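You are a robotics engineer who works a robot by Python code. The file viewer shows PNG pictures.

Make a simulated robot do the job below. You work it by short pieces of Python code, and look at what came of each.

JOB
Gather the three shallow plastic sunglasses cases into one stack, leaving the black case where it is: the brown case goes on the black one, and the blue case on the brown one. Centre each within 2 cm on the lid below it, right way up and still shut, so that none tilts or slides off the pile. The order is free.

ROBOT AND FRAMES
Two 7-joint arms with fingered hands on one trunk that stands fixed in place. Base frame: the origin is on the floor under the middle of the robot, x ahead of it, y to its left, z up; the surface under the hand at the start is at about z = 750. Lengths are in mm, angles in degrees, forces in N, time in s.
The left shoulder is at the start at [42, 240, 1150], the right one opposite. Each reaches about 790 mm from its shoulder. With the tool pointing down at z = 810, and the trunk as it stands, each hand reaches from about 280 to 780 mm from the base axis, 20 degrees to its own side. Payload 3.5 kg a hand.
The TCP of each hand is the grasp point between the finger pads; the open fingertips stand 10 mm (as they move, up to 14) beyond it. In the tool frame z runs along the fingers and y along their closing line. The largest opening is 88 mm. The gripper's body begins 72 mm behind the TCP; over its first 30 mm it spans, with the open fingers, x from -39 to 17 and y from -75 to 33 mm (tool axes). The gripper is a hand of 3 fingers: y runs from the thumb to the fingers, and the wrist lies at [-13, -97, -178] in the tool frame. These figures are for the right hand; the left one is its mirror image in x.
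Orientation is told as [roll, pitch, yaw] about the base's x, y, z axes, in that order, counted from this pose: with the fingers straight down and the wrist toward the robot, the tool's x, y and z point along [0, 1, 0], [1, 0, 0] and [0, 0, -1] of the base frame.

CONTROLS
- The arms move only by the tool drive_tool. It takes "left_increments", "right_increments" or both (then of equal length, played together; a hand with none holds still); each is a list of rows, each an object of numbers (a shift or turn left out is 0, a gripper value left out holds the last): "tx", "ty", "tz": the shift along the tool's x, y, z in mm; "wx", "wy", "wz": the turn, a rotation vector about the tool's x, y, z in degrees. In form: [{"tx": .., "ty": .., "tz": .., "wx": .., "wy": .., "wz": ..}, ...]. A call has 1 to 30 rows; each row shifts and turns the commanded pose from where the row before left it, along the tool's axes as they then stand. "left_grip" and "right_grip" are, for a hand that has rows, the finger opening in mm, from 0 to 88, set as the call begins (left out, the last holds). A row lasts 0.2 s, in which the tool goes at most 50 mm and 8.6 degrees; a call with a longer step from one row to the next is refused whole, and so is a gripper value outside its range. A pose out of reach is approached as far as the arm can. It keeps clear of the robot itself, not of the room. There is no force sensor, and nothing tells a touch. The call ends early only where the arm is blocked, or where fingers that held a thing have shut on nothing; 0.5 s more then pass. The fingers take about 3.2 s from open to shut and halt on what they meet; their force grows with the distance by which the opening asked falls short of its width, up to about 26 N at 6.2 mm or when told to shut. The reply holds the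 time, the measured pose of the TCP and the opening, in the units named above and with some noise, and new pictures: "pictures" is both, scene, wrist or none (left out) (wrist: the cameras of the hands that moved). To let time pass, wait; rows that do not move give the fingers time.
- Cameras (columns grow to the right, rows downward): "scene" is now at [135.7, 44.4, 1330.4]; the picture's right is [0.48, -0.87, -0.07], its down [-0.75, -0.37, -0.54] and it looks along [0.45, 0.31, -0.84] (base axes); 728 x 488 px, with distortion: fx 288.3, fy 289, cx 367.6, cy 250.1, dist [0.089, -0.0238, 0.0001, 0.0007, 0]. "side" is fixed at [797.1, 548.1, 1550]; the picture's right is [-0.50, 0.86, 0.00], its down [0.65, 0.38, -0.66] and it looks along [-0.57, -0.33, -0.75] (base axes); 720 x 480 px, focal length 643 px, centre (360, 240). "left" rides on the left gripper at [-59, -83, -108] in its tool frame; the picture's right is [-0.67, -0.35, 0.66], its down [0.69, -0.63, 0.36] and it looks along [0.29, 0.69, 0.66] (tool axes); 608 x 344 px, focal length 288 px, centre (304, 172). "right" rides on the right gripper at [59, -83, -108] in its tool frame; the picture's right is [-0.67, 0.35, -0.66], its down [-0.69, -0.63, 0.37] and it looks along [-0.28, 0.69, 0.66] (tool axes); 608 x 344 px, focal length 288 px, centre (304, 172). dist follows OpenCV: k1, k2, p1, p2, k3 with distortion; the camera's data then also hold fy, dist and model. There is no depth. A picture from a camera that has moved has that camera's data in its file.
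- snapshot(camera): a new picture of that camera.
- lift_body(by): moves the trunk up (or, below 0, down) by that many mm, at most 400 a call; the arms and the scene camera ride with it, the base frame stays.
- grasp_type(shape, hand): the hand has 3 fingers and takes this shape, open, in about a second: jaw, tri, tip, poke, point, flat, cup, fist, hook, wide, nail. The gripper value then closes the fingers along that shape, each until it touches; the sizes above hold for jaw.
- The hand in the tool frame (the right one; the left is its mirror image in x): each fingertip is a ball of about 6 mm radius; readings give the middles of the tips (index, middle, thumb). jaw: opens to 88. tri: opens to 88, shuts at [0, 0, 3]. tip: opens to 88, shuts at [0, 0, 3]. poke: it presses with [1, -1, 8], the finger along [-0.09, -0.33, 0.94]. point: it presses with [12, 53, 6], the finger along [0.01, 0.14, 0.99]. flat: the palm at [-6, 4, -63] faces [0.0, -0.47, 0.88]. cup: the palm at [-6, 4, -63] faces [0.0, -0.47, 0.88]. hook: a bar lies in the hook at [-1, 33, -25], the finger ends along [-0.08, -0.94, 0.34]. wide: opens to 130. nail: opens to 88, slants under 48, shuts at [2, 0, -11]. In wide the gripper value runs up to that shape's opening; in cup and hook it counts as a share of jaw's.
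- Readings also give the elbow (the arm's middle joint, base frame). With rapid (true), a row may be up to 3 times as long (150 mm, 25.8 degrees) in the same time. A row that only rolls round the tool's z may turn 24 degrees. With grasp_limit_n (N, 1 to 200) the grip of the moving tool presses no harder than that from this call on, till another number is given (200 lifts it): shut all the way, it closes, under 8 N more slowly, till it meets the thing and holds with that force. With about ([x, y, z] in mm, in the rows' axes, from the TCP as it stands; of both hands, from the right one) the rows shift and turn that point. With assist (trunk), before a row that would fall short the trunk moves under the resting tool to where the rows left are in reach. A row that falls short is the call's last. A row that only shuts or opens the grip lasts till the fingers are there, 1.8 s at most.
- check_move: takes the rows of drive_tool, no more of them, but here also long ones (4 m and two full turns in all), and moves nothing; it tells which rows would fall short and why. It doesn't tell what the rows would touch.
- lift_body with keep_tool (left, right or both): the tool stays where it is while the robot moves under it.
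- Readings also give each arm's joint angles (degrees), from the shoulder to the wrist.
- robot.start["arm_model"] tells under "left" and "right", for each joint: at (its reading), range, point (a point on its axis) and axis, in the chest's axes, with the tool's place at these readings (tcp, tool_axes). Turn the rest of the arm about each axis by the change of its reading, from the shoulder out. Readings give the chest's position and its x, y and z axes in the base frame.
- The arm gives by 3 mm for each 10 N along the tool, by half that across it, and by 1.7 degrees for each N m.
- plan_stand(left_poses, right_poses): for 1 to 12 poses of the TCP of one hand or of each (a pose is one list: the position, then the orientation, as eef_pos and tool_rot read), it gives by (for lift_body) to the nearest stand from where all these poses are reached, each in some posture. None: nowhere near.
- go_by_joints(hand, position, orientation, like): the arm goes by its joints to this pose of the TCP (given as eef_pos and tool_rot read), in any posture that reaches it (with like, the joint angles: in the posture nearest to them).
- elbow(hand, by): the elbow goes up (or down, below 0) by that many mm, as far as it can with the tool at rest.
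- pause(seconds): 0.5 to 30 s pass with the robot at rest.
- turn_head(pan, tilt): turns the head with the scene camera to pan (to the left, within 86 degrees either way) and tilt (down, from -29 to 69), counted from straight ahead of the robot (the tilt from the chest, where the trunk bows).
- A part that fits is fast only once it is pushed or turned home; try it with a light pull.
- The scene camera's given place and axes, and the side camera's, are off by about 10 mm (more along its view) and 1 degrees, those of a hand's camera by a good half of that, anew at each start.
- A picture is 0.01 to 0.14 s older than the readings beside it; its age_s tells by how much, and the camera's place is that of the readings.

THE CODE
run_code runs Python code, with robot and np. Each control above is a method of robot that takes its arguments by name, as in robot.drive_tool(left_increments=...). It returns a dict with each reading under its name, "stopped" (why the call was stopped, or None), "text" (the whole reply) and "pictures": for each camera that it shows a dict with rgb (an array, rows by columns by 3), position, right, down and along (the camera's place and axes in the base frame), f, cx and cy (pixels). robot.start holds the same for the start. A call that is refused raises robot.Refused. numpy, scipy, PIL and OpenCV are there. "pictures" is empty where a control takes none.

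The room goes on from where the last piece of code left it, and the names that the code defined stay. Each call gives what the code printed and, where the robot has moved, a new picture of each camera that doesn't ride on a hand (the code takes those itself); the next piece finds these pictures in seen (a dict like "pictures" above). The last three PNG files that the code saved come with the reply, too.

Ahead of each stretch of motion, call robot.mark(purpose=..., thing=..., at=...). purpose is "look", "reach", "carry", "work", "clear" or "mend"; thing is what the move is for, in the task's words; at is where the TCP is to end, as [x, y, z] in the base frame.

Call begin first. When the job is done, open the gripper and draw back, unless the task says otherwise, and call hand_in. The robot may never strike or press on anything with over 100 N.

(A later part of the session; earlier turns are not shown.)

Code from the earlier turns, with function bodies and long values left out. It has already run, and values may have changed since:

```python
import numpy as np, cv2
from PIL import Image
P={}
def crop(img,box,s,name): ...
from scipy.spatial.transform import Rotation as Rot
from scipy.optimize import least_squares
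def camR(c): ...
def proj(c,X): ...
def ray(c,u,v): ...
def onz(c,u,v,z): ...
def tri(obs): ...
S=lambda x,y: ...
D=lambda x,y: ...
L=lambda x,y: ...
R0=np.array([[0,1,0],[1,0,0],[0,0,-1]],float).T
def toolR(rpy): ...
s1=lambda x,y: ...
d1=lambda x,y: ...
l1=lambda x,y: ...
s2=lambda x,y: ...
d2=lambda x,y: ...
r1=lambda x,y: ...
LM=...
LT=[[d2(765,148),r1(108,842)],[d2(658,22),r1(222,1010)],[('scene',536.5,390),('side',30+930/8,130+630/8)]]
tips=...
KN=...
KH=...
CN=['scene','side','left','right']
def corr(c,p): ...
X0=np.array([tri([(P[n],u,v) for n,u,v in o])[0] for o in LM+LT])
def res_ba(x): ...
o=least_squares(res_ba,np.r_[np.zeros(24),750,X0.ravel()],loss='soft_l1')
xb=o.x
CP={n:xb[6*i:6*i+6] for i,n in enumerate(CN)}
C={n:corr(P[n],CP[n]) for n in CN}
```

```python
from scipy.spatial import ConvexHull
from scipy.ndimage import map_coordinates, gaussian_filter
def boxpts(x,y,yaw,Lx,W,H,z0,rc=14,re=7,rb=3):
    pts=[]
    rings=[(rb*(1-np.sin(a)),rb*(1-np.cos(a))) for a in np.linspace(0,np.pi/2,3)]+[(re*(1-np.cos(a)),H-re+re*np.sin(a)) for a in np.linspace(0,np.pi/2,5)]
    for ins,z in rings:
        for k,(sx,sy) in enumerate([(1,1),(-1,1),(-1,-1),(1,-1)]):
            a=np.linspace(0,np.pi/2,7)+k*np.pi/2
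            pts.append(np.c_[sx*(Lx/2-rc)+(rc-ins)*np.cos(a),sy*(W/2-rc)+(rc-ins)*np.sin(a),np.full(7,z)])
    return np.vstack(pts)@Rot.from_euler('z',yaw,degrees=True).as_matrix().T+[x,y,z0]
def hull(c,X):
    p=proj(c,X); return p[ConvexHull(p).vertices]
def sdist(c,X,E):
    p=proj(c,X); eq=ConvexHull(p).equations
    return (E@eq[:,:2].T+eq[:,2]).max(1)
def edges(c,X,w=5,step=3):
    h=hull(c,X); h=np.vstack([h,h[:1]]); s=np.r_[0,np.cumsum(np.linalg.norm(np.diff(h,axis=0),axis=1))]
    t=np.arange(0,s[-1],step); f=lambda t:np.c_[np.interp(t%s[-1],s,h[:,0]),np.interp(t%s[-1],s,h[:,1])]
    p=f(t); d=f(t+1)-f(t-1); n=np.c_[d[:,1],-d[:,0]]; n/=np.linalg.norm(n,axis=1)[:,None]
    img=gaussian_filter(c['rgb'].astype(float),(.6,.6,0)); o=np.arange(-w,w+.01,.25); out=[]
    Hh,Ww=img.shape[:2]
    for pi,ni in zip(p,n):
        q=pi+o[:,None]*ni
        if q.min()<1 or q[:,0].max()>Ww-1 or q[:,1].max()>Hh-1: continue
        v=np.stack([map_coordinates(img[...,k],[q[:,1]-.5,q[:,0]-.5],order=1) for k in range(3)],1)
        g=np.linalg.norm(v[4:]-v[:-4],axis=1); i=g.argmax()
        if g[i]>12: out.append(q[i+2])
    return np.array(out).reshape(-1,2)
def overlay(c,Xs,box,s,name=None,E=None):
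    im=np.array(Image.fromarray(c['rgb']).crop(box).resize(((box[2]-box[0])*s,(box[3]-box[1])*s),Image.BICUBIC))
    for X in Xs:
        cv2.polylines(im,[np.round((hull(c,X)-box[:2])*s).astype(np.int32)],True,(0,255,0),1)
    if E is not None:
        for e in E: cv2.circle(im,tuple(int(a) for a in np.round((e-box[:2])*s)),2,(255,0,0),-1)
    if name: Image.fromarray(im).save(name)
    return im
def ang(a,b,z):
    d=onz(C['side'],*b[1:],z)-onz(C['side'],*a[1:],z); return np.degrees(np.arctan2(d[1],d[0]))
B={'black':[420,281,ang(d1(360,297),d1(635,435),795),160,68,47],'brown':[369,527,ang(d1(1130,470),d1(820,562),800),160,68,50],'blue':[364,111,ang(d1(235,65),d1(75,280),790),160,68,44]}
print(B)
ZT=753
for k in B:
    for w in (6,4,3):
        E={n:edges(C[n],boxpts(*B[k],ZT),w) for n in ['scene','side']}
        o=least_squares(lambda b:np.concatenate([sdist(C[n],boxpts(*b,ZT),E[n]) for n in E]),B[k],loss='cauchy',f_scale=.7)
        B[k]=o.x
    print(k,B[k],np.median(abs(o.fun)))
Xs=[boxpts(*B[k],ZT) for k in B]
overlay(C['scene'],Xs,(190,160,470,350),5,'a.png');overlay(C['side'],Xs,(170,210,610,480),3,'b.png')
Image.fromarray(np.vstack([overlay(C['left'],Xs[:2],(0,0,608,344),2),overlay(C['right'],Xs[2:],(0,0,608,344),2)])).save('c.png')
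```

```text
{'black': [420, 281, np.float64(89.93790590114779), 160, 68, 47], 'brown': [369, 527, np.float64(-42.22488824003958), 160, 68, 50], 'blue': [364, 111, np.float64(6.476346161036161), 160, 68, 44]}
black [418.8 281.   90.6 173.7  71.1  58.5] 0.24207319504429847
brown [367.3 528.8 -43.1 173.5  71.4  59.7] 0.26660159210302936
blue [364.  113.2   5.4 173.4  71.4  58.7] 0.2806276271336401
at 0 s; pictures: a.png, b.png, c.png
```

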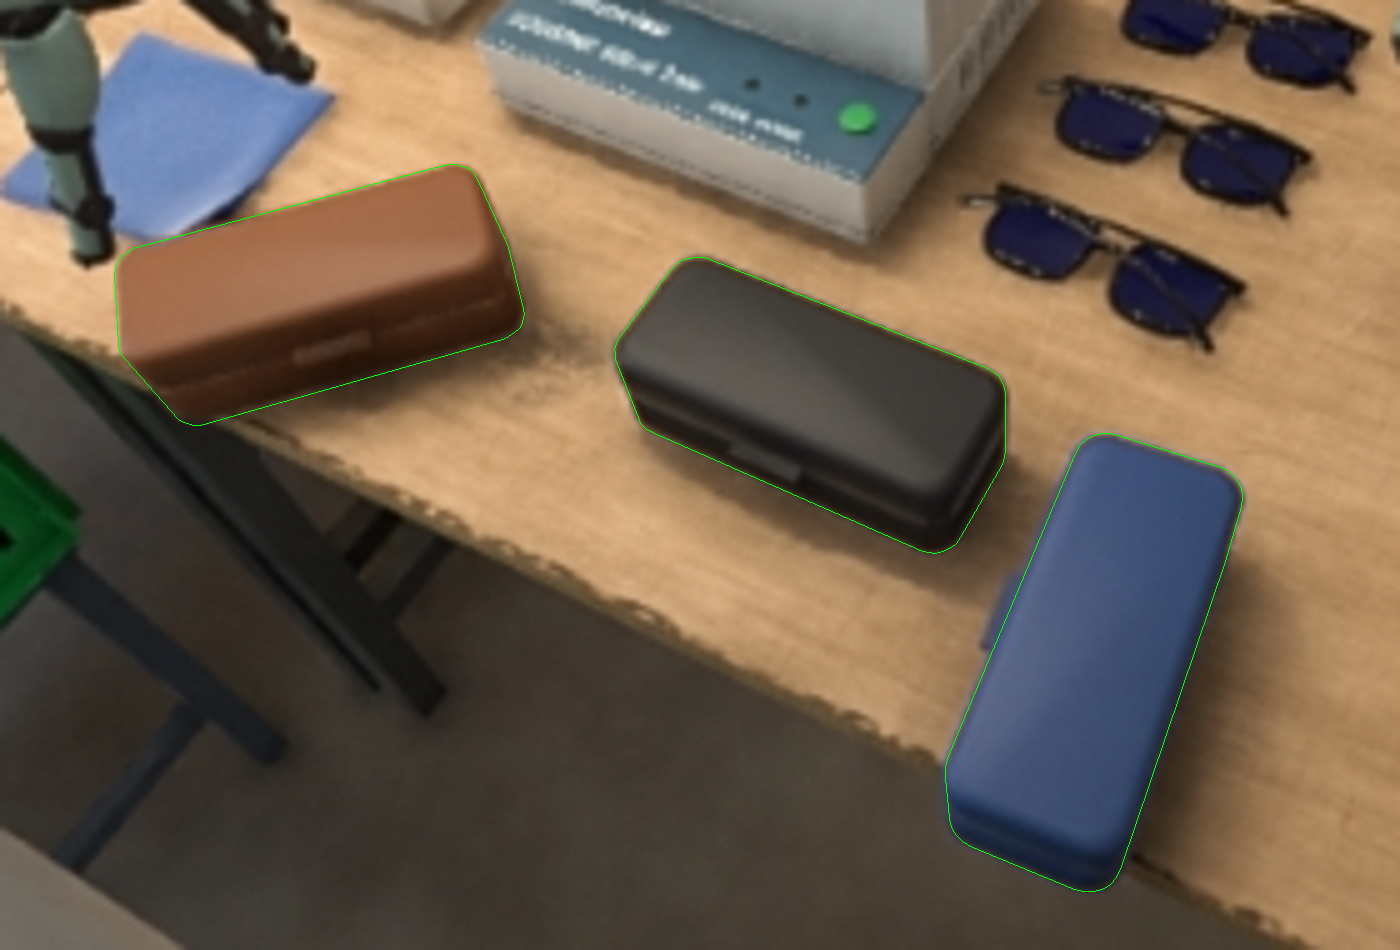

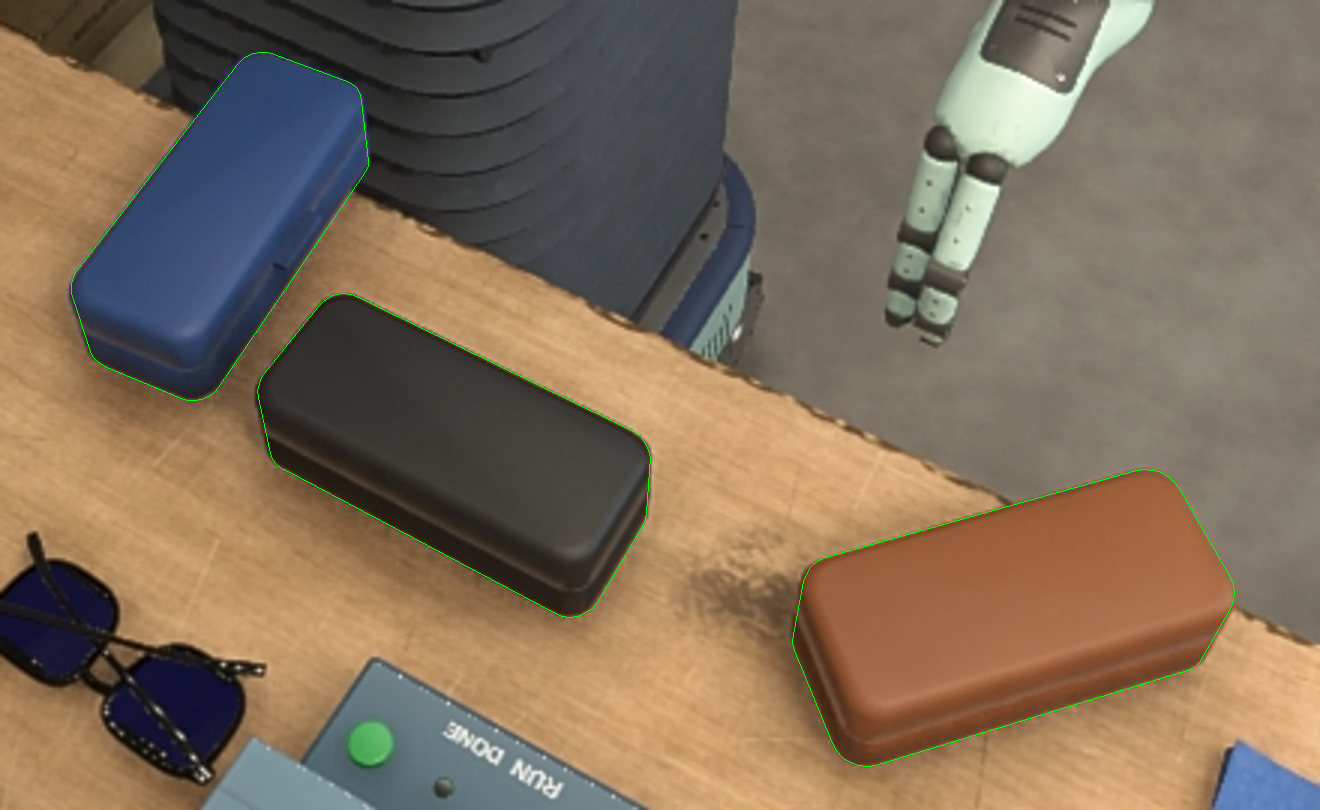

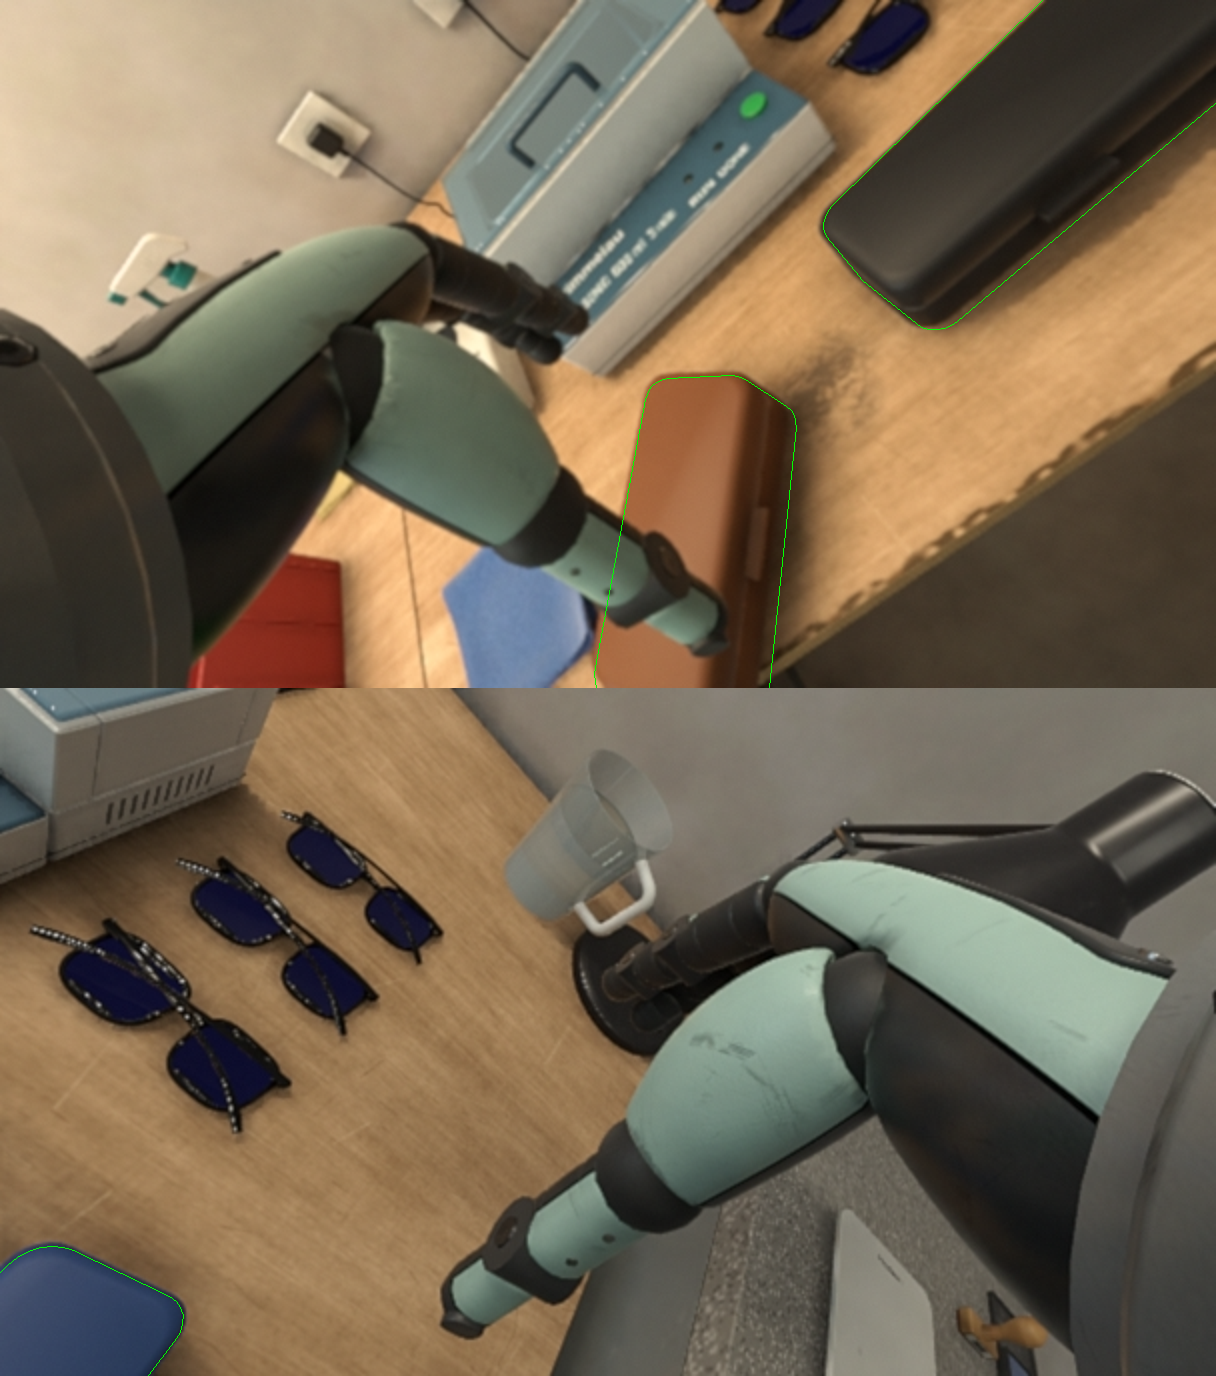

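```python
def toolray(h,n,u,v):
    R=toolR(robot.start[h+'_tool_rot']);p=np.array(robot.start[h+'_eef_pos'])
    o=R.T@(C[n]['position']-p); d=R.T@ray(C[n],u,v)
    if h=='left': o[0]*=-1; d[0]*=-1
    return o,d
def trir(rs):
    A=np.zeros((3,3));b=np.zeros(3)
    for o,d in rs: M=np.eye(3)-np.outer(d,d);A+=M;b+=M@o
    X=np.linalg.solve(A,b); return X,np.array([np.linalg.norm(np.cross(X-o,d)) for o,d in rs])
rs=lambda x,y:toolray('right','side',30+x/8,130+y/8); ls=lambda x,y:toolray('left','side',420+x/8,220+y/8)
lc=lambda x,y:toolray('left','scene',150+x/8,110+y/8); ll=lambda x,y:toolray('left','left',x/2,y/2)
print('thumb tip',trir([rs(908,382),lc(467,798),ll(703,630)]))
print('thumb ip',trir([rs(880,335),lc(452,735),ll(645,580)]))
print('thumb mp',trir([rs(785,240),lc(420,610),ll(540,515)]))
print('thumb base',trir([rs(665,50),lc(380,440),ll(360,390)]))
print('idx base',trir([rs(405,360),ls(510,300),lc(600,345)]))
print('idx pip',trir([rs(405,630),ls(450,555)]))
print('idx dip',trir([rs(415,775),ls(415,680)]))
print('mid base',trir([rs(268,318),ls(632,368)]))
print('mid pip',trir([rs(210,635),ls(522,660)]))
print('mid dip',trir([rs(262,775),ls(490,780)]))
# joint refinement
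views={'black':['scene','side','left'],'brown':['scene','side','left'],'blue':['scene','side','right']}
sh=np.array([173.5,71.3,59,14,7,5.]); pose=np.array([B[k][:3] for k in B]); xx=np.r_[xb,sh,pose.ravel()]
nb=len(xb)
def bx(x,i): 
    s=x[nb:nb+6];p=x[nb+6+3*i:nb+9+3*i]; return boxpts(*p,*s[:3],x[24],*s[3:])
for it in range(2):
    Cc={n:corr(P[n],xx[6*i:6*i+6]) for i,n in enumerate(CN)}
    EE={(i,n):edges(Cc[n],bx(xx,i),3,4) for i,k in enumerate(B) for n in views[k]}
    def rj(x):
        Cc={n:corr(P[n],x[6*i:6*i+6]) for i,n in enumerate(CN)}
        bs=[bx(x,i) for i in range(3)]
        return np.concatenate([res_ba(x[:nb])]+[sdist(Cc[n],bs[i],E)/.8 for (i,n),E in EE.items()])
    o=least_squares(rj,xx,loss='cauchy',max_nfev=15); xx=o.x
    print(xx[:24].reshape(4,6),xx[24],xx[nb:nb+6],xx[nb+6:].reshape(3,3))
crop(P['left']['rgb'],(290,0,608,344),4,'a.png')
crop(P['side']['rgb'],(180,220,310,350),9,'b.png')
```

```text
thumb tip (array([ -0.1, -50.5,   1. ]), array([0.3, 0.7, 0.4]))
thumb ip (array([  4.1, -44.6, -16.2]), array([1.9, 1.7, 1.7]))
thumb mp (array([  5.1, -34.8, -42. ]), array([2.1, 1.7, 0.4]))
thumb base (array([ 10. , -24.7, -79.3]), array([1.7, 1.2, 1.8]))
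idx base (array([ 11. ,  24. , -67.9]), array([1. , 1.2, 1.6]))
idx pip (array([  7.3,  37.7, -31.2]), array([0.2, 0.2]))
idx dip (array([  6.6,  44.2, -10.1]), array([0.4, 0.4]))
mid base (array([ -7.9,  28.2, -70.5]), array([0.7, 0.7]))
mid pip (array([ -8.7,  52.7, -35.7]), array([0.4, 0.4]))
mid dip (array([ -9.1,  54.9, -11.2]), array([0.2, 0.2]))
[[ -0.7   8.5  -7.9   0.7  -0.2   0.1]
 [ 10.2  -4.2   5.8  -0.1  -0.1   0. ]
 [ -2.5   1.7 -12.    0.4  -0.6   0.7]
 [  4.    8.6   0.3  -0.1  -0.7   0.1]] 753.1078953021298 [174.8  73.6  56.5  14.2   6.7   6.7] [[419.5 280.4  90.4]
 [367.9 528.3 -43. ]
 [364.7 112.8   5.7]]
[[ -0.3   8.7  -7.8   0.7  -0.2   0.1]
 [ 10.6  -5.2   5.9  -0.   -0.    0.1]
 [ -1.9   2.6 -11.3   0.3  -0.6   0.8]
 [  4.1   8.4   0.9  -0.1  -0.6   0.1]] 753.0936938143997 [174.9  73.6  55.7  14.4   5.8   6.7] [[419.7 280.3  90.4]
 [367.9 528.3 -43. ]
 [365.1 112.8   5.7]]
at 0 s; pictures: a.png, b.png
```

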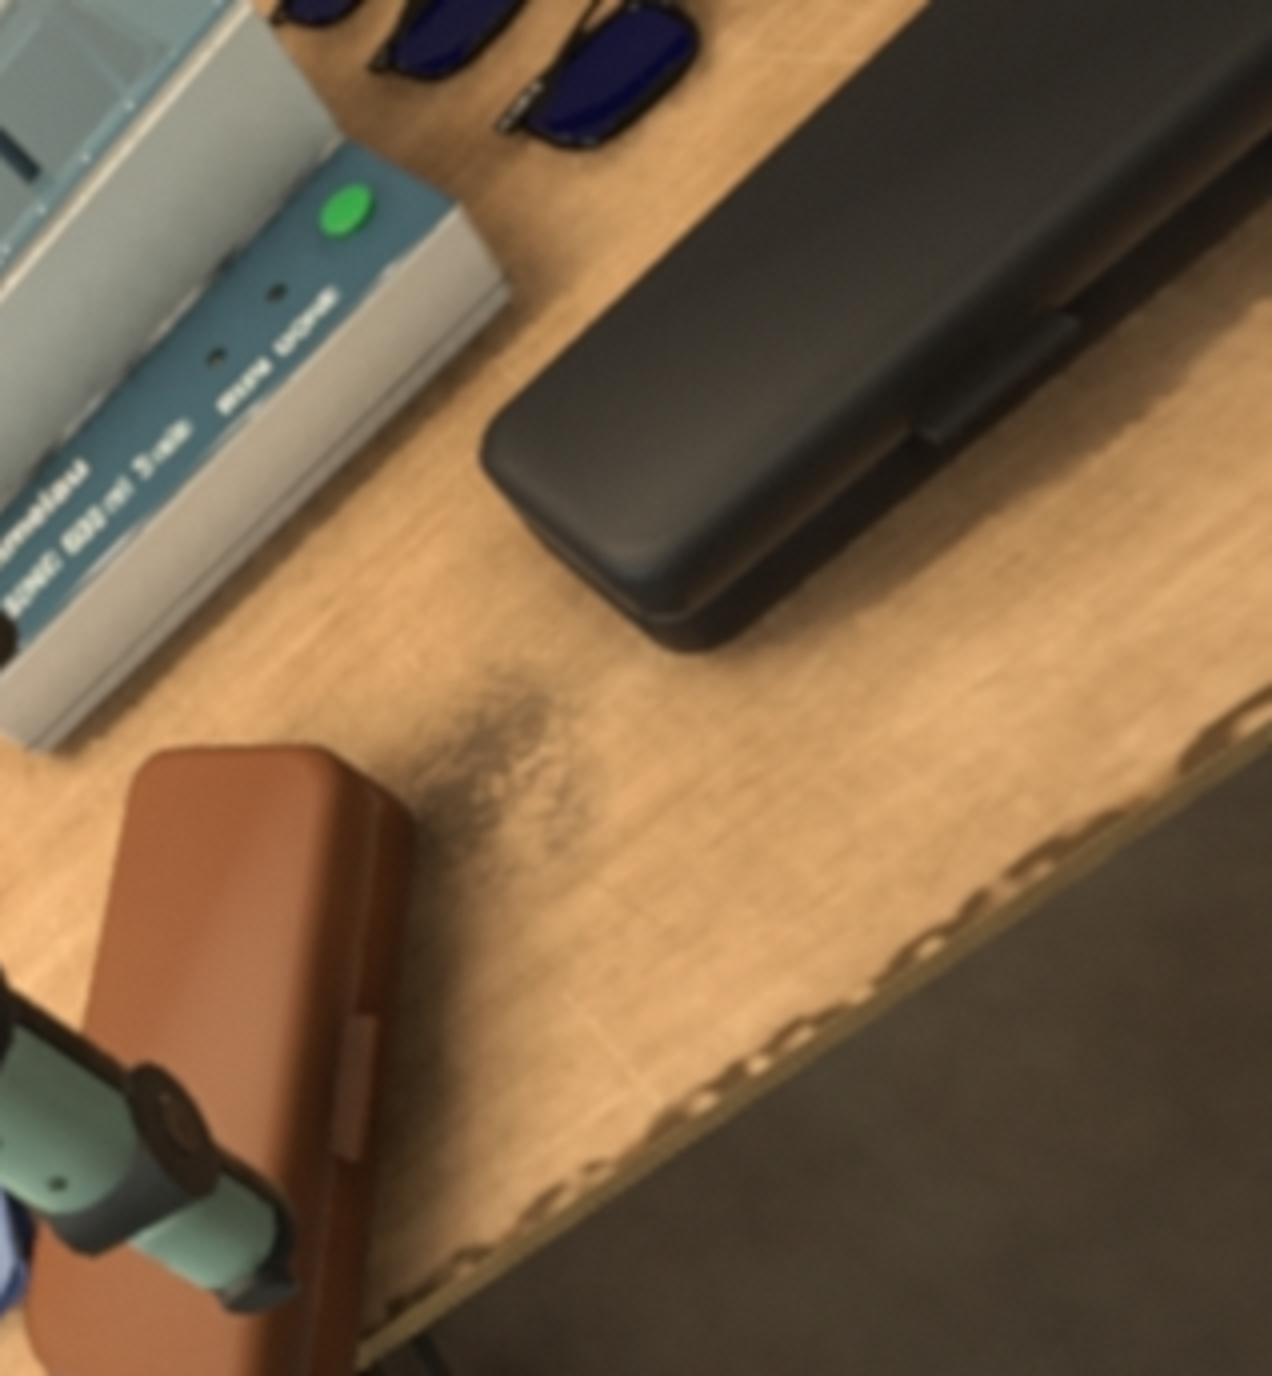

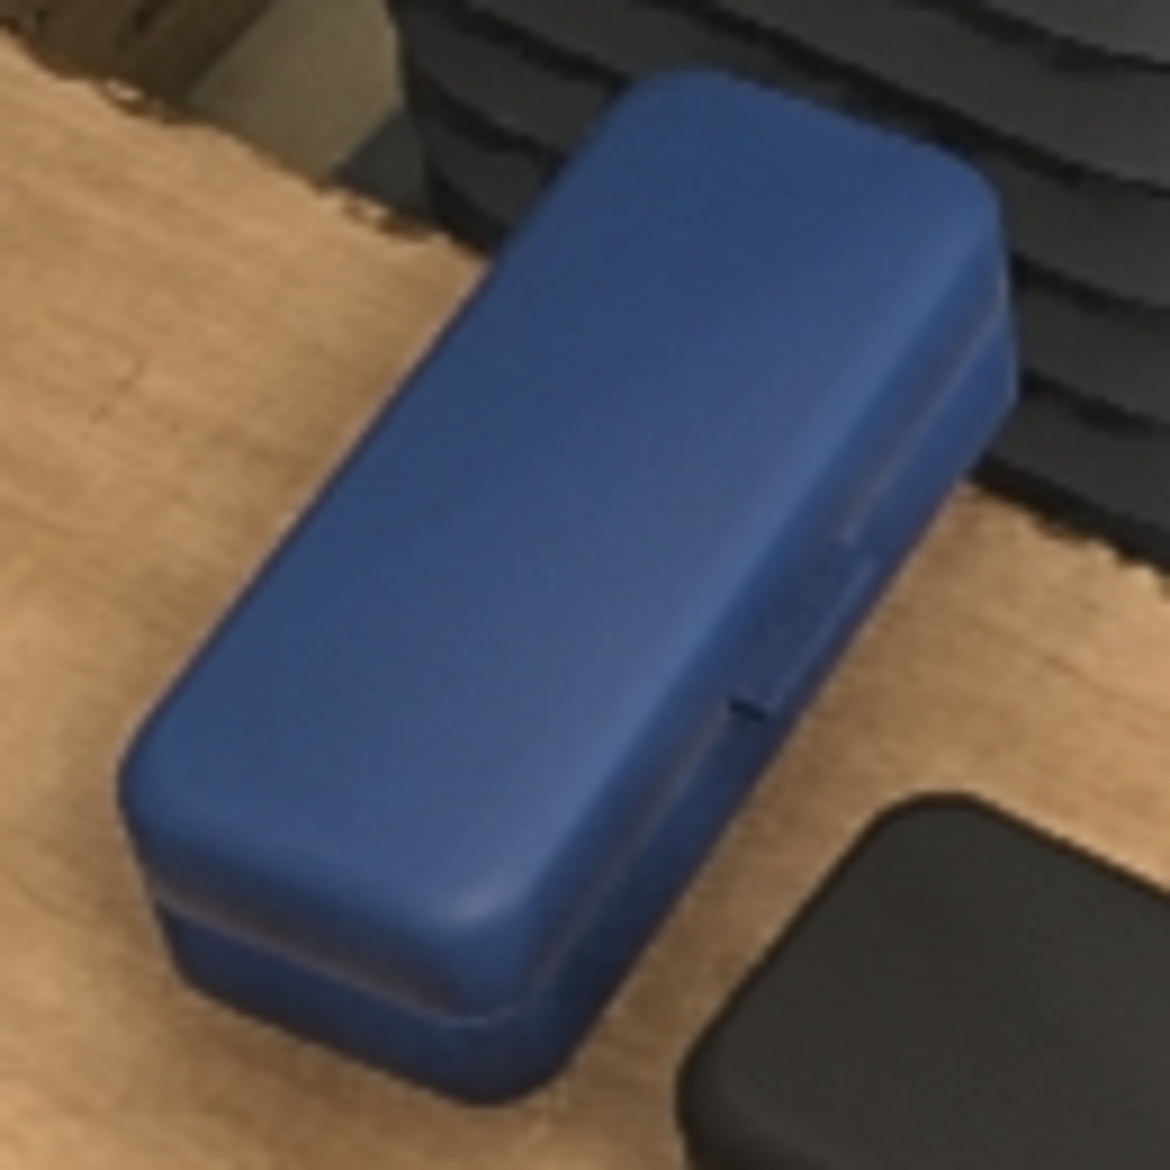

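```python
CP={n:xx[6*i:6*i+6] for i,n in enumerate(CN)}
C={n:corr(P[n],CP[n]) for n in CN}
ZT=xx[24]; SH=xx[nb:nb+6]; PO={k:xx[nb+6+3*i:nb+9+3*i].copy() for i,k in enumerate(B)}
def loc(k,X): return Rot.from_euler('z',-PO[k][2],degrees=True).apply(X-np.r_[PO[k][:2],ZT])
def onside(k,n,u,v,ax,val):
    o=loc(k,C[n]['position']); d=loc(k,C[n]['position']+ray(C[n],u,v))-o
    return o+d*(val-o[ax])/d[ax]
d3=lambda x,y:('side',180+x/9,220+y/9); l3=lambda x,y:('left',290+x/4,y/4)
print('seam',onside('blue',*d3(650,820),1,36.8),onside('blue',*d3(920,420),1,36.8),onside('blue',*d3(300,962),0,87.4),onside('black',*l3(800,522),1,36.8),onside('brown',*l3(368,920),1,-36.8))
print('tab root',onside('blue',*d3(732,698),1,36.8),onside('blue',*d3(732,712),1,36.8))
for z in (33,36): print('tab',onside('blue',*d3(770,710),2,z),onside('blue',*d3(878,556),2,z),onside('blue',*s1(982,648),2,z),onside('blue',*s1(1010,577),2,z))
T=lambda *ob:tri([(C[n],u,v) for n,u,v in ob])[0]
print(loc('blue',T(d3(770,710),s1(1010,577))),loc('blue',T(d3(878,556),s1(982,648))))
print(loc('black',T(l3(935,438),s1(729,455))),loc('black',T(l3(1082,320),s1(796,481))))
def rows(p0,R_0,way,vmax=40,wmax=8):
    out=[];p=np.array(p0,float);R=R_0
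    for q,rpy in way:
        R1=toolR(rpy); t=R.T@(np.array(q)-p); w=Rot.from_matrix(R.T@R1).as_rotvec(degrees=True)
        out.append(dict(zip(['tx','ty','tz','wx','wy','wz'],map(float,np.r_[t,w])))); p=np.array(q,float);R=R1
    return out
st=robot.start
def chk(h,way):
    r=robot.check_move(**{h+'_increments':rows(st[h+'_eef_pos'],toolR(st[h+'_tool_rot']),way)}); print(h,r['text'])
chk('left',[([368,528,860],[0,0,47]),([368,528,775],[0,0,47]),([368,528,870],[0,0,47]),([420,280,870],[0,0,0]),([420,280,832],[0,0,0]),([420,280,920],[0,0,0]),([365,113,900],[0,0,-84]),([365,113,775],[0,0,-84]),([365,113,920],[0,0,-84]),([420,280,920],[0,0,0]),([420,280,888],[0,0,0])])
chk('right',[([365,113,880],[0,0,96]),([365,113,775],[0,0,96]),([365,113,920],[0,0,96]),([420,280,920],[0,0,0]),([420,280,888],[0,0,0])])
chk('right',[([365,113,880],[0,0,96]),([365,113,775],[0,0,96]),([365,113,920],[0,0,96]),([420,280,920],[0,0,180]),([420,280,888],[0,0,180])])
```

```text
seam [42.5 36.8 32.7] [-46.2  36.8  34. ] [87.4 -0.3 30.6] [47.7 36.8 31.5] [ 43.3 -36.8  29.9]
tab root [16.5 36.8 33.2] [17.2 36.8 30.2]
tab [15.9 43.5 33. ] [-18.7  44.   33. ] [-18.2  42.7  33. ] [16.4 43.3 33. ]
tab [17.7 44.9 36. ] [-16.8  45.4  36. ] [-19.4  42.2  36. ] [14.9 42.8 36. ]
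[16.1 43.5 33.2] [-18.5  43.3  32.8]
[17.2 43.8 32.8] [-17.8  44.1  34.3]
left every row is in reach
left fingertips at the last pose, as now bent (base frame): [[468.0, 274.0, 886.0], [469.0, 288.0, 885.0], [369.0, 279.0, 887.0]]
right right hand would fall short: row 4, 5 (row 4: the arm would meet the robot's body; short by 74.0 mm and 40.0 degrees; no clear posture reaches the last pose from here; it does with the tool turned by [21.0, 21.0, 0.0] degrees about the base axes; with assist the robot looks for a place from which the rows are in reach)
right fingertips at the last pose, as now bent (base frame): [[468.0, 284.0, 888.0], [469.0, 270.0, 887.0], [369.0, 279.0, 888.0]]
right right hand would fall short: row 4, 5 (row 4: the arm would meet the robot's body; short by 100.0 mm and 48.0 degrees; no clear posture reaches the last pose from here; with assist the robot looks for a place from which the rows are in reach)
right fingertips at the last pose, as now bent (base frame): [[370.0, 274.0, 887.0], [369.0, 288.0, 886.0], [469.0, 279.0, 889.0]]
at 0 s; pictures: scene, side
```

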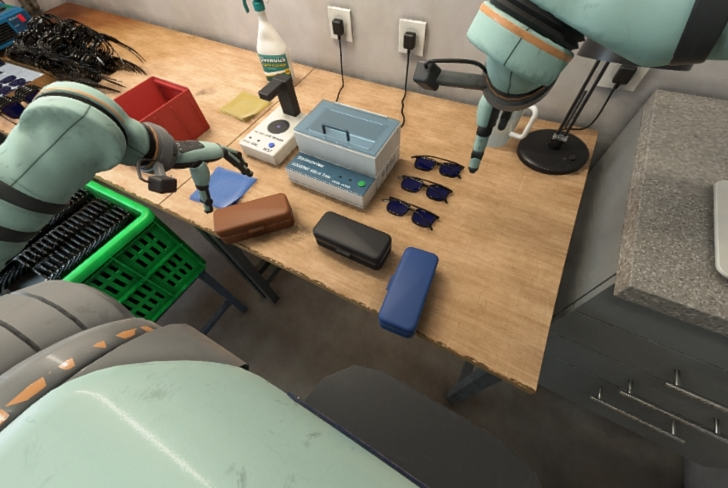

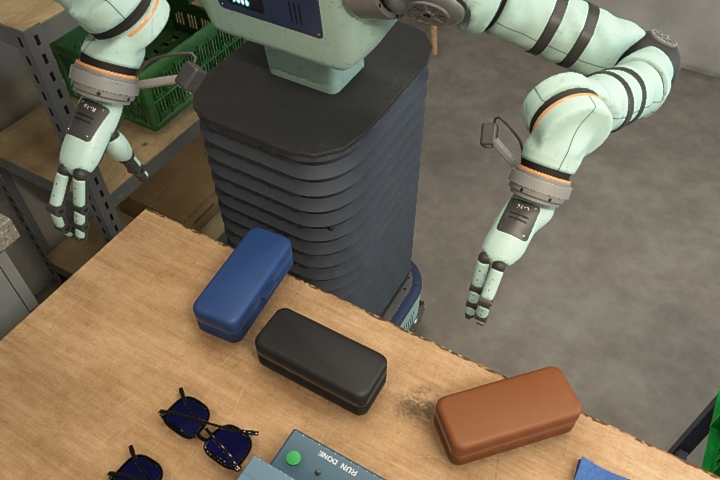

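```python
TH=23
def grasp_pose(cx,cy,yaw,z0,off=-27,v=30.4,u=-0.8,roll=0):
    a=np.radians(yaw); U=np.array([np.cos(a),np.sin(a),0]); Xd=np.array([-np.sin(a),np.cos(a),0])
    return np.array([cx,cy,z0+v])+u*U+off*Xd,[roll,-TH,yaw]
up=lambda g,d:(g[0]+[0,0,d],g[1])
gB=grasp_pose(*PO['brown'][:2],PO['brown'][2]+90,ZT)
pB=grasp_pose(*PO['black'][:2],PO['black'][2]-90,ZT+56)
for roll in (0,12):
    gU=grasp_pose(*PO['blue'][:2],PO['blue'][2]-90,ZT,roll=roll)
    pU=grasp_pose(*PO['black'][:2],PO['black'][2]-90,ZT+112,roll=roll)
    print(gB,pB,gU,pU)
    chk('left',[up(gB,60),gB,up(gB,85),up(pB,29),pB,up(pB,70),up(gU,126),gU,up(gU,140),up(pU,28),pU,up(pU,80)])
crop(P['side']['rgb'],(450,20,700,340),4,'a.png')
crop(P['scene']['rgb'],(0,60,280,260),5,'b.png')
```

```text
(array([387.1, 509.2, 783.5]), [0, -23, np.float64(46.9527330975761)]) (array([419.1, 253.3, 839.5]), [0, -23, np.float64(0.4134682356891517)]) (array([338.2, 110.9, 783.5]), [0, -23, np.float64(-84.30334565033304)]) (array([419.1, 253.3, 895.5]), [0, -23, np.float64(0.4134682356891517)])
left left hand would fall short: row 7, 10, 12 (row 7: joint 4 at its end (1 is at the shoulder); short by 159.0 mm and 82.0 degrees; the last pose is in reach with the trunk moved by 50.0 mm; with assist the robot looks for a place from which the rows are in reach)
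left fingertips at the last pose, as now bent (base frame): [[465.0, 248.0, 993.0], [466.0, 262.0, 992.0], [373.0, 252.0, 955.0]]
(array([387.1, 509.2, 783.5]), [0, -23, np.float64(46.9527330975761)]) (array([419.1, 253.3, 839.5]), [0, -23, np.float64(0.4134682356891517)]) (array([338.2, 110.9, 783.5]), [12, -23, np.float64(-84.30334565033304)]) (array([419.1, 253.3, 895.5]), [12, -23, np.float64(0.4134682356891517)])
left left hand would fall short: row 7, 10, 11, 12 (row 7: joint 4 at its end (1 is at the shoulder); short by 163.0 mm and 80.0 degrees; the last pose is in reach with the trunk moved by 50.0 mm; with assist the robot looks for a place from which the rows are in reach)
left fingertips at the last pose, as now bent (base frame): [[465.0, 248.0, 992.0], [465.0, 262.0, 994.0], [373.0, 252.0, 955.0]]
at 0 s; pictures: scene, side, a.png, b.png
```

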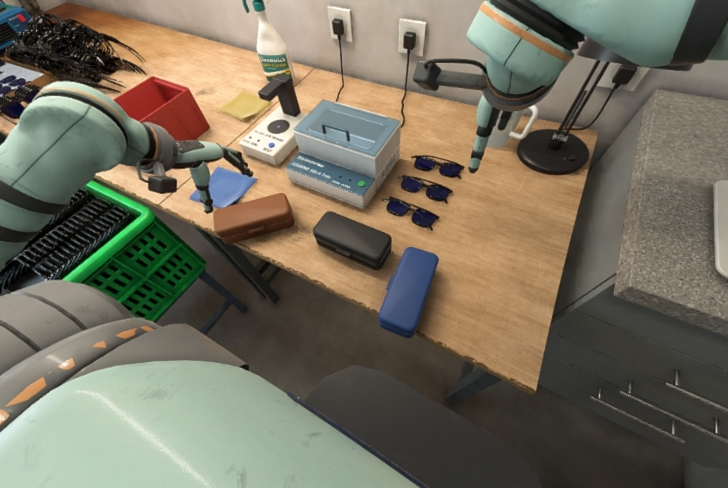

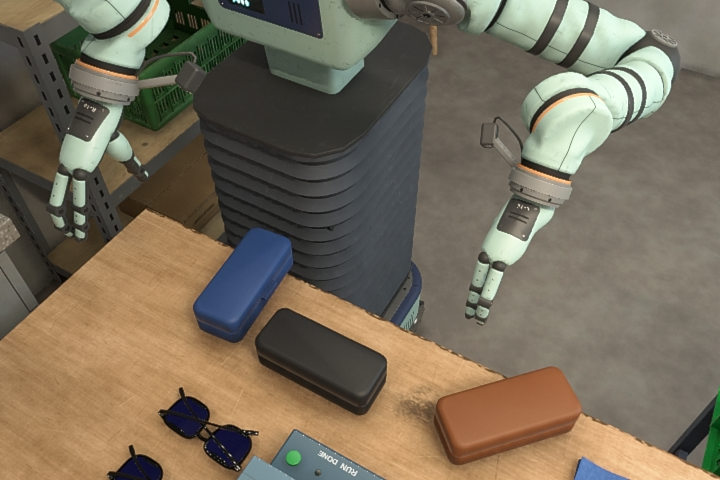

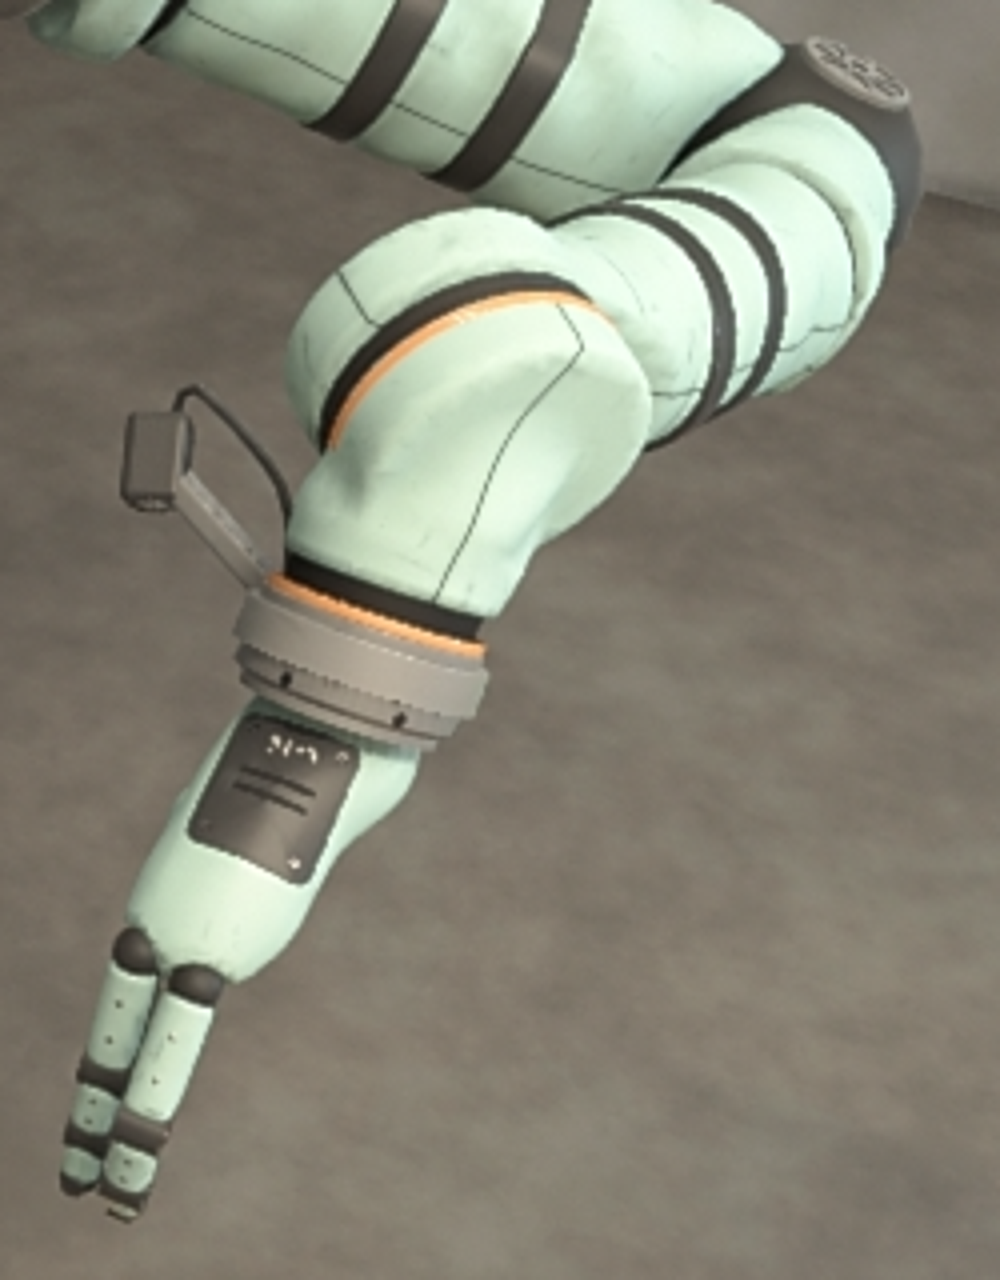

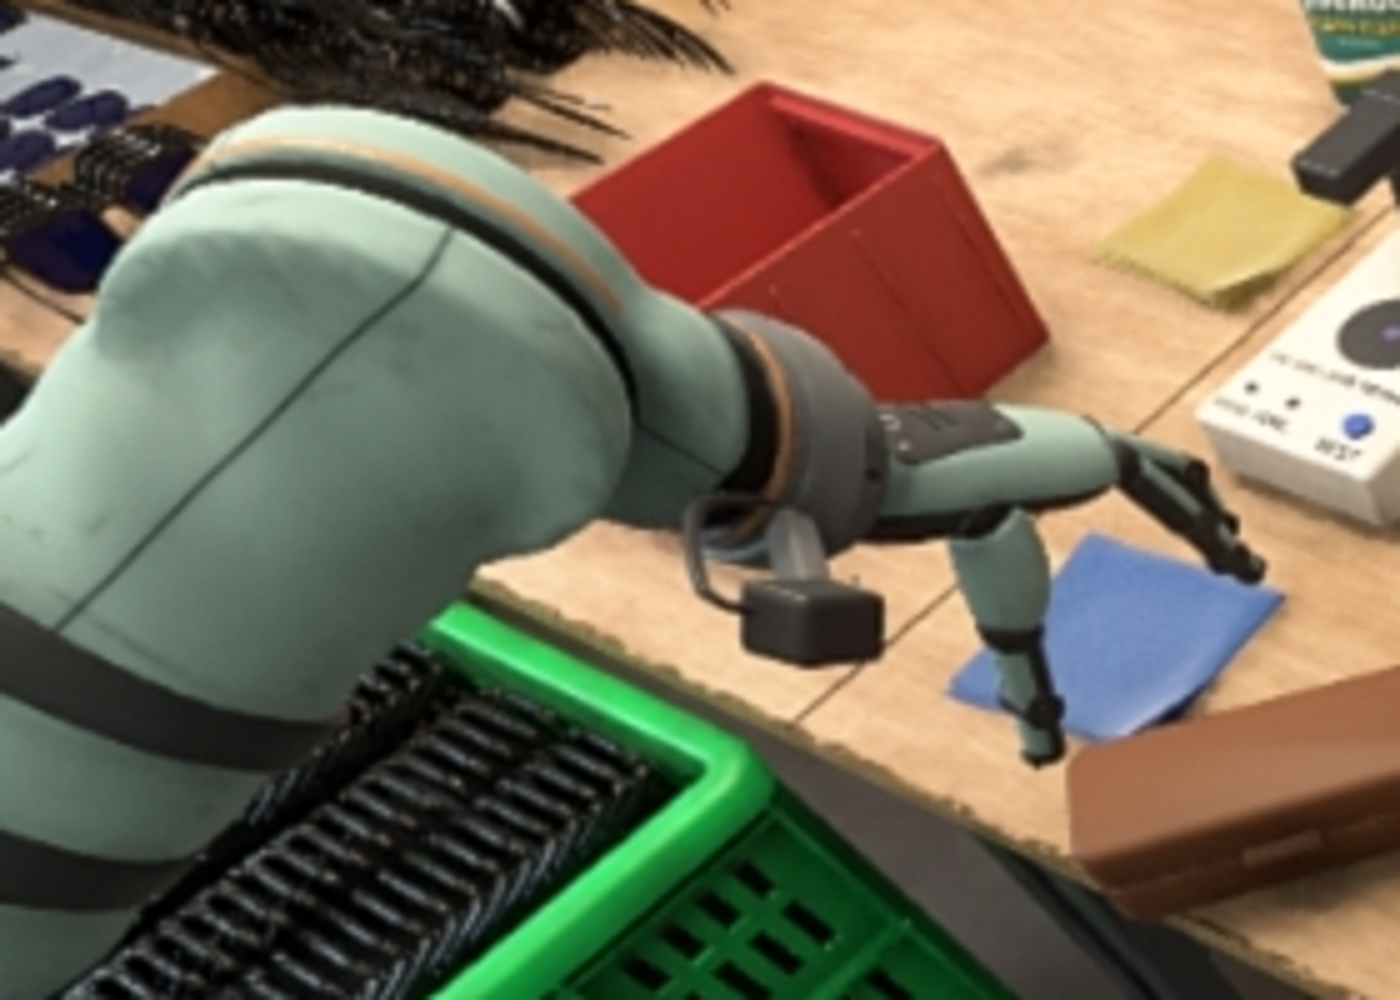

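```python
def mid(a,b): return ((a[0]+b[0])/2,list((np.array(a[1])+np.array(b[1]))/2))
poses=[gB,up(gB,85),mid(up(gB,85),up(pB,29)),pB,up(pB,70),mid(up(pB,70),up(gU,126)),gU,up(gU,140),mid(up(gU,140),up(pU,28)),pU,up(pU,90)]
r=robot.plan_stand(left_poses=[[float(v) for v in np.r_[p,o_]] for p,o_ in poses]); print(r['text'])
print('lamp head',tri([(C['right'],500,110),(C['scene'],600,52)]))
print('lamp base',onz(C['scene'],552,152,770))
am=st['arm_model']['left']
def fk(q,s):
    R=np.eye(3);t=np.zeros(3);pts=[]
    for i in range(7):
        p=np.array(am['point'][i]);pts.append(R@p+t)
        Ri=Rot.from_rotvec(np.array(am['axis'][i])*(q[i]-am['at'][i]),degrees=True).as_matrix()
        t=R@(p-Ri@p)+t;R=R@Ri
    A=np.array(s['chest axes']).T;c=np.array(s['chest position'])
    return A@(R@am['tcp']+t)+c,A@R@np.array(am['tool_axes']).T,np.array(pts)@A.T+c
for j4 in (120,131.7,140,144):
    q=list(am['at']);q[3]=j4;p,R,pts=fk(q,st);print(j4,np.linalg.norm(pts[5]-pts[1]),pts[1])
for p,o_ in poses:
    w=p+toolR(o_)@[13,-97,-178];print(w,np.linalg.norm(w-pts[1]))
```

```text
by: 100.0
lamp head (array([ 630.5,   -1.4, 1124.2]), [array([-6.8, 11.5]), array([-0.1, -8. ])])
lamp base [902.5 -50.1 770. ]
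120 343.8492988793248 [  42.4  238.6 1149.4]
131.7 293.2771020643208 [  42.4  238.6 1149.4]
140 255.53634605416266 [  42.4  238.6 1149.4]
144 236.86546396319972 [  42.4  238.6 1149.4]
[269.2 402.  909.4] 368.3841949573166
[269.2 402.  994.4] 319.60435087695674
[252.4 329.4 994.4] 276.3173135063181
[260.2 265.2 965.4] 286.2770998817317
[ 260.2  265.2 1035.4] 247.19820443090074
[ 256.6  284.2 1035.8] 246.68900444789182
[298.3 266.1 908.4] 352.6056588565668
[ 298.3  266.1 1048.4] 276.49519448574114
[ 244.6  269.9 1048.4] 228.19856786355206
[ 260.9  227.9 1020.4] 253.97055454582568
[ 260.9  227.9 1110.4] 222.2167817554849
at 0 s; pictures: scene, side
```

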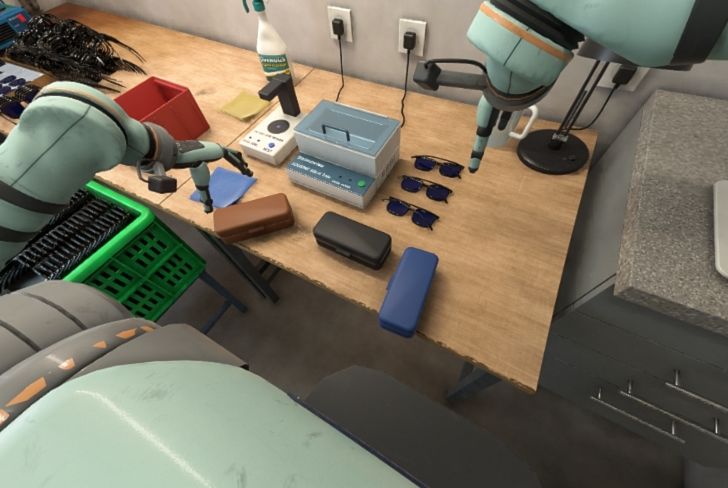

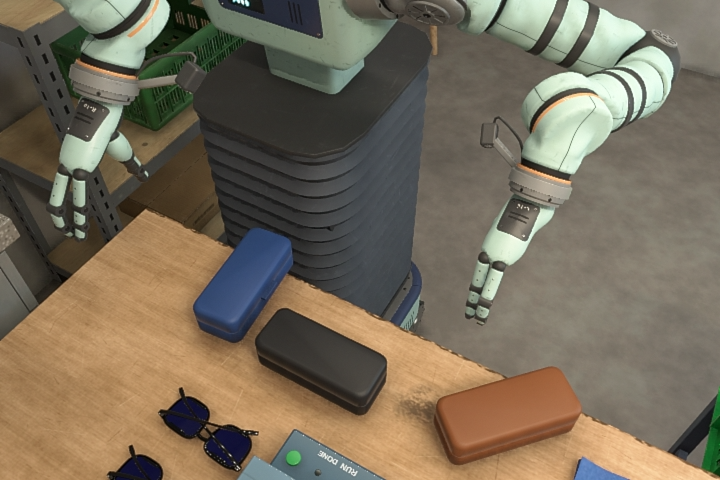

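```python
robot.mark(purpose='reach',thing='brown case',at=[float(v) for v in gB[0]])
st=robot.lift_body(by=110,keep_tool='both'); print(st['text'])
chk('left',[up(gB,60),gB,up(gB,85),up(pB,29),pB,up(pB,70),up(gU,126),gU,up(gU,140),up(pU,28),pU,up(pU,80)])
```

```text
time_s: 2.3
left_eef_pos: [320.7, 460.1, 955.3]
left_tool_rot: [-0.1, 0.1, -0.1]
left_grip_width: 87.5
left_shape: jaw
left_fingertips: [[-5.3, 48.7, 2.0], [9.1, 49.6, 3.2], [0.6, -49.8, 1.3]]
left_joint angles: [-22.3, 50.6, 21.8, 121.7, 74.9, -77.1, 28.1]
left_elbow: [-61.3, 476.1, 1090.1]
right_eef_pos: [498.8, 75.3, 1047.3]
right_tool_rot: [-0.1, 0.2, 0.0]
right_grip_width: 87.5
right_shape: jaw
right_fingertips: [[5.0, 49.6, 2.4], [-9.8, 49.9, 2.6], [-0.1, -50.1, 1.2]]
right_joint angles: [104.4, 19.8, -98.2, 86.5, -137.7, 78.9, -103.4]
right_elbow: [338.3, -197.0, 1336.7]
trunk travel left (down, up): [-337.0, 117.0]
chest position: [-14.9, 2.6, 1260.1]
chest axes: [[0.9992, -0.0001, -0.0408], [0.0, 1.0, -0.0019], [0.0408, 0.0019, 0.9992]]
head pan, tilt: [29.0, 50.2]
left every row is in reach
left fingertips at the last pose, as now bent (base frame): [[465.0, 248.0, 992.0], [465.0, 262.0, 995.0], [373.0, 252.0, 955.0]]
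at 2 s; pictures: scene, side
```

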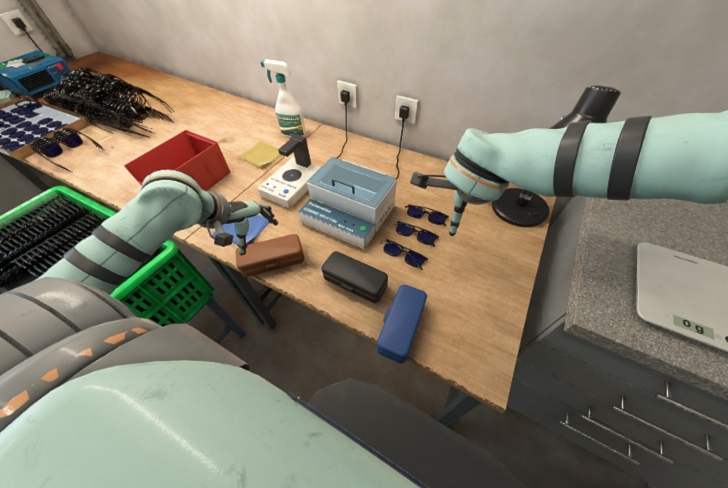

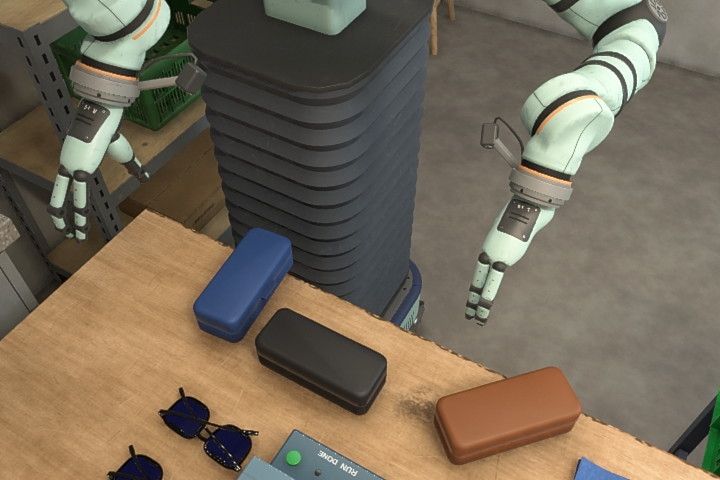

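```python
from scipy.interpolate import PchipInterpolator
P1=dict(seen)
cmd=np.r_[st['left_eef_pos'],st['left_tool_rot']].astype(float)
def plan(way,v=35,w=7.5,nmin=3):
    W=np.array([cmd]+[np.r_[p,o_] for p,o_ in way],float)
    def cost(Q): 
        dR=(Rot.from_euler('xyz',Q[:-1,3:],degrees=True).inv()*Rot.from_euler('xyz',Q[1:,3:],degrees=True)).magnitude()
        return np.maximum(np.linalg.norm(np.diff(Q[:,:3],axis=0),axis=1)/v,np.degrees(dR)/w)+1e-9
    s=np.r_[0,np.cumsum(cost(W))]; f=PchipInterpolator(s,W)
    ss=np.linspace(0,s[-1],400); c=np.r_[0,np.cumsum(cost(f(ss)))]
    for n in range(nmin,60):
        i=np.arange(n); prof=np.minimum(1,np.minimum((i+1)/2.5,(n-i)/3.5))
        if prof.sum()>=c[-1]: break
    Q=f(np.interp(np.cumsum(prof)/prof.sum()*c[-1],c,ss))
    return Q,rows(cmd[:3],toolR(cmd[3:]),[(q[:3],q[3:]) for q in Q])
def show(r): print({k:r[k] for k in ['stopped','time_s','left_eef_pos','left_tool_rot','left_grip_width','left_fingertips','left_joint angles','left_elbow','chest position']})
def go(way,v=35,w=7.5,nmin=3,**kw):
    global cmd,st
    Q,rw=plan(way,v,w,nmin)
    t=robot.check_move(left_increments=rw)['text']
    assert 'every row is in reach' in t,t
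    st=robot.drive_tool(left_increments=rw,**kw); cmd=Q[-1].copy(); print(len(rw),'rows; cmd',cmd); show(st)
def snap(names=('scene','side','left')): return {n:robot.snapshot(camera=n)['pictures'][n] for n in names}
def shift(g,du=0,dx=0,dz=0):
    a=np.radians(g[1][2]); return (g[0]+du*np.array([np.cos(a),np.sin(a),0])+dx*np.array([-np.sin(a),np.cos(a),0])+[0,0,dz],g[1])
robot.mark(purpose='reach',thing='brown case',at=[float(v) for v in gB[0]])
go([shift(gB,du=-10,dz=48)])
P2=snap(); st2=st
case=lambda p,z0:boxpts(*p,*SH[:3],z0,*SH[3:])
Xs=[case(PO[k],ZT) for k in PO]
C2={n:corr(P2[n],CP[n]) for n in P2}
overlay(C2['left'],Xs[1:2],(0,0,608,344),2,'a.png');overlay(C2['scene'],Xs,(180,160,440,370),5,'b.png');overlay(C2['side'],Xs,(330,180,630,480),4,'c.png')
```

```text
10 rows; cmd [380.3 501.9 831.5   0.  -23.   47. ]
{'stopped': None, 'time_s': 5.3, 'left_eef_pos': [379.7, 500.6, 831.2], 'left_tool_rot': [-0.1, -23.1, 46.8], 'left_grip_width': 87.8, 'left_fingertips': [[-5.3, 48.7, 2.0], [9.1, 49.6, 3.2], [0.6, -49.8, 1.3]], 'left_joint angles': [-8.8, 9.2, 18.2, 101.8, -11.2, -50.9, 57.1], 'left_elbow': [-14.7, 297.2, 965.7], 'chest position': [-17.4, 1.3, 1261.3]}
at 5 s; pictures: scene, side, a.png, b.png, c.png
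```

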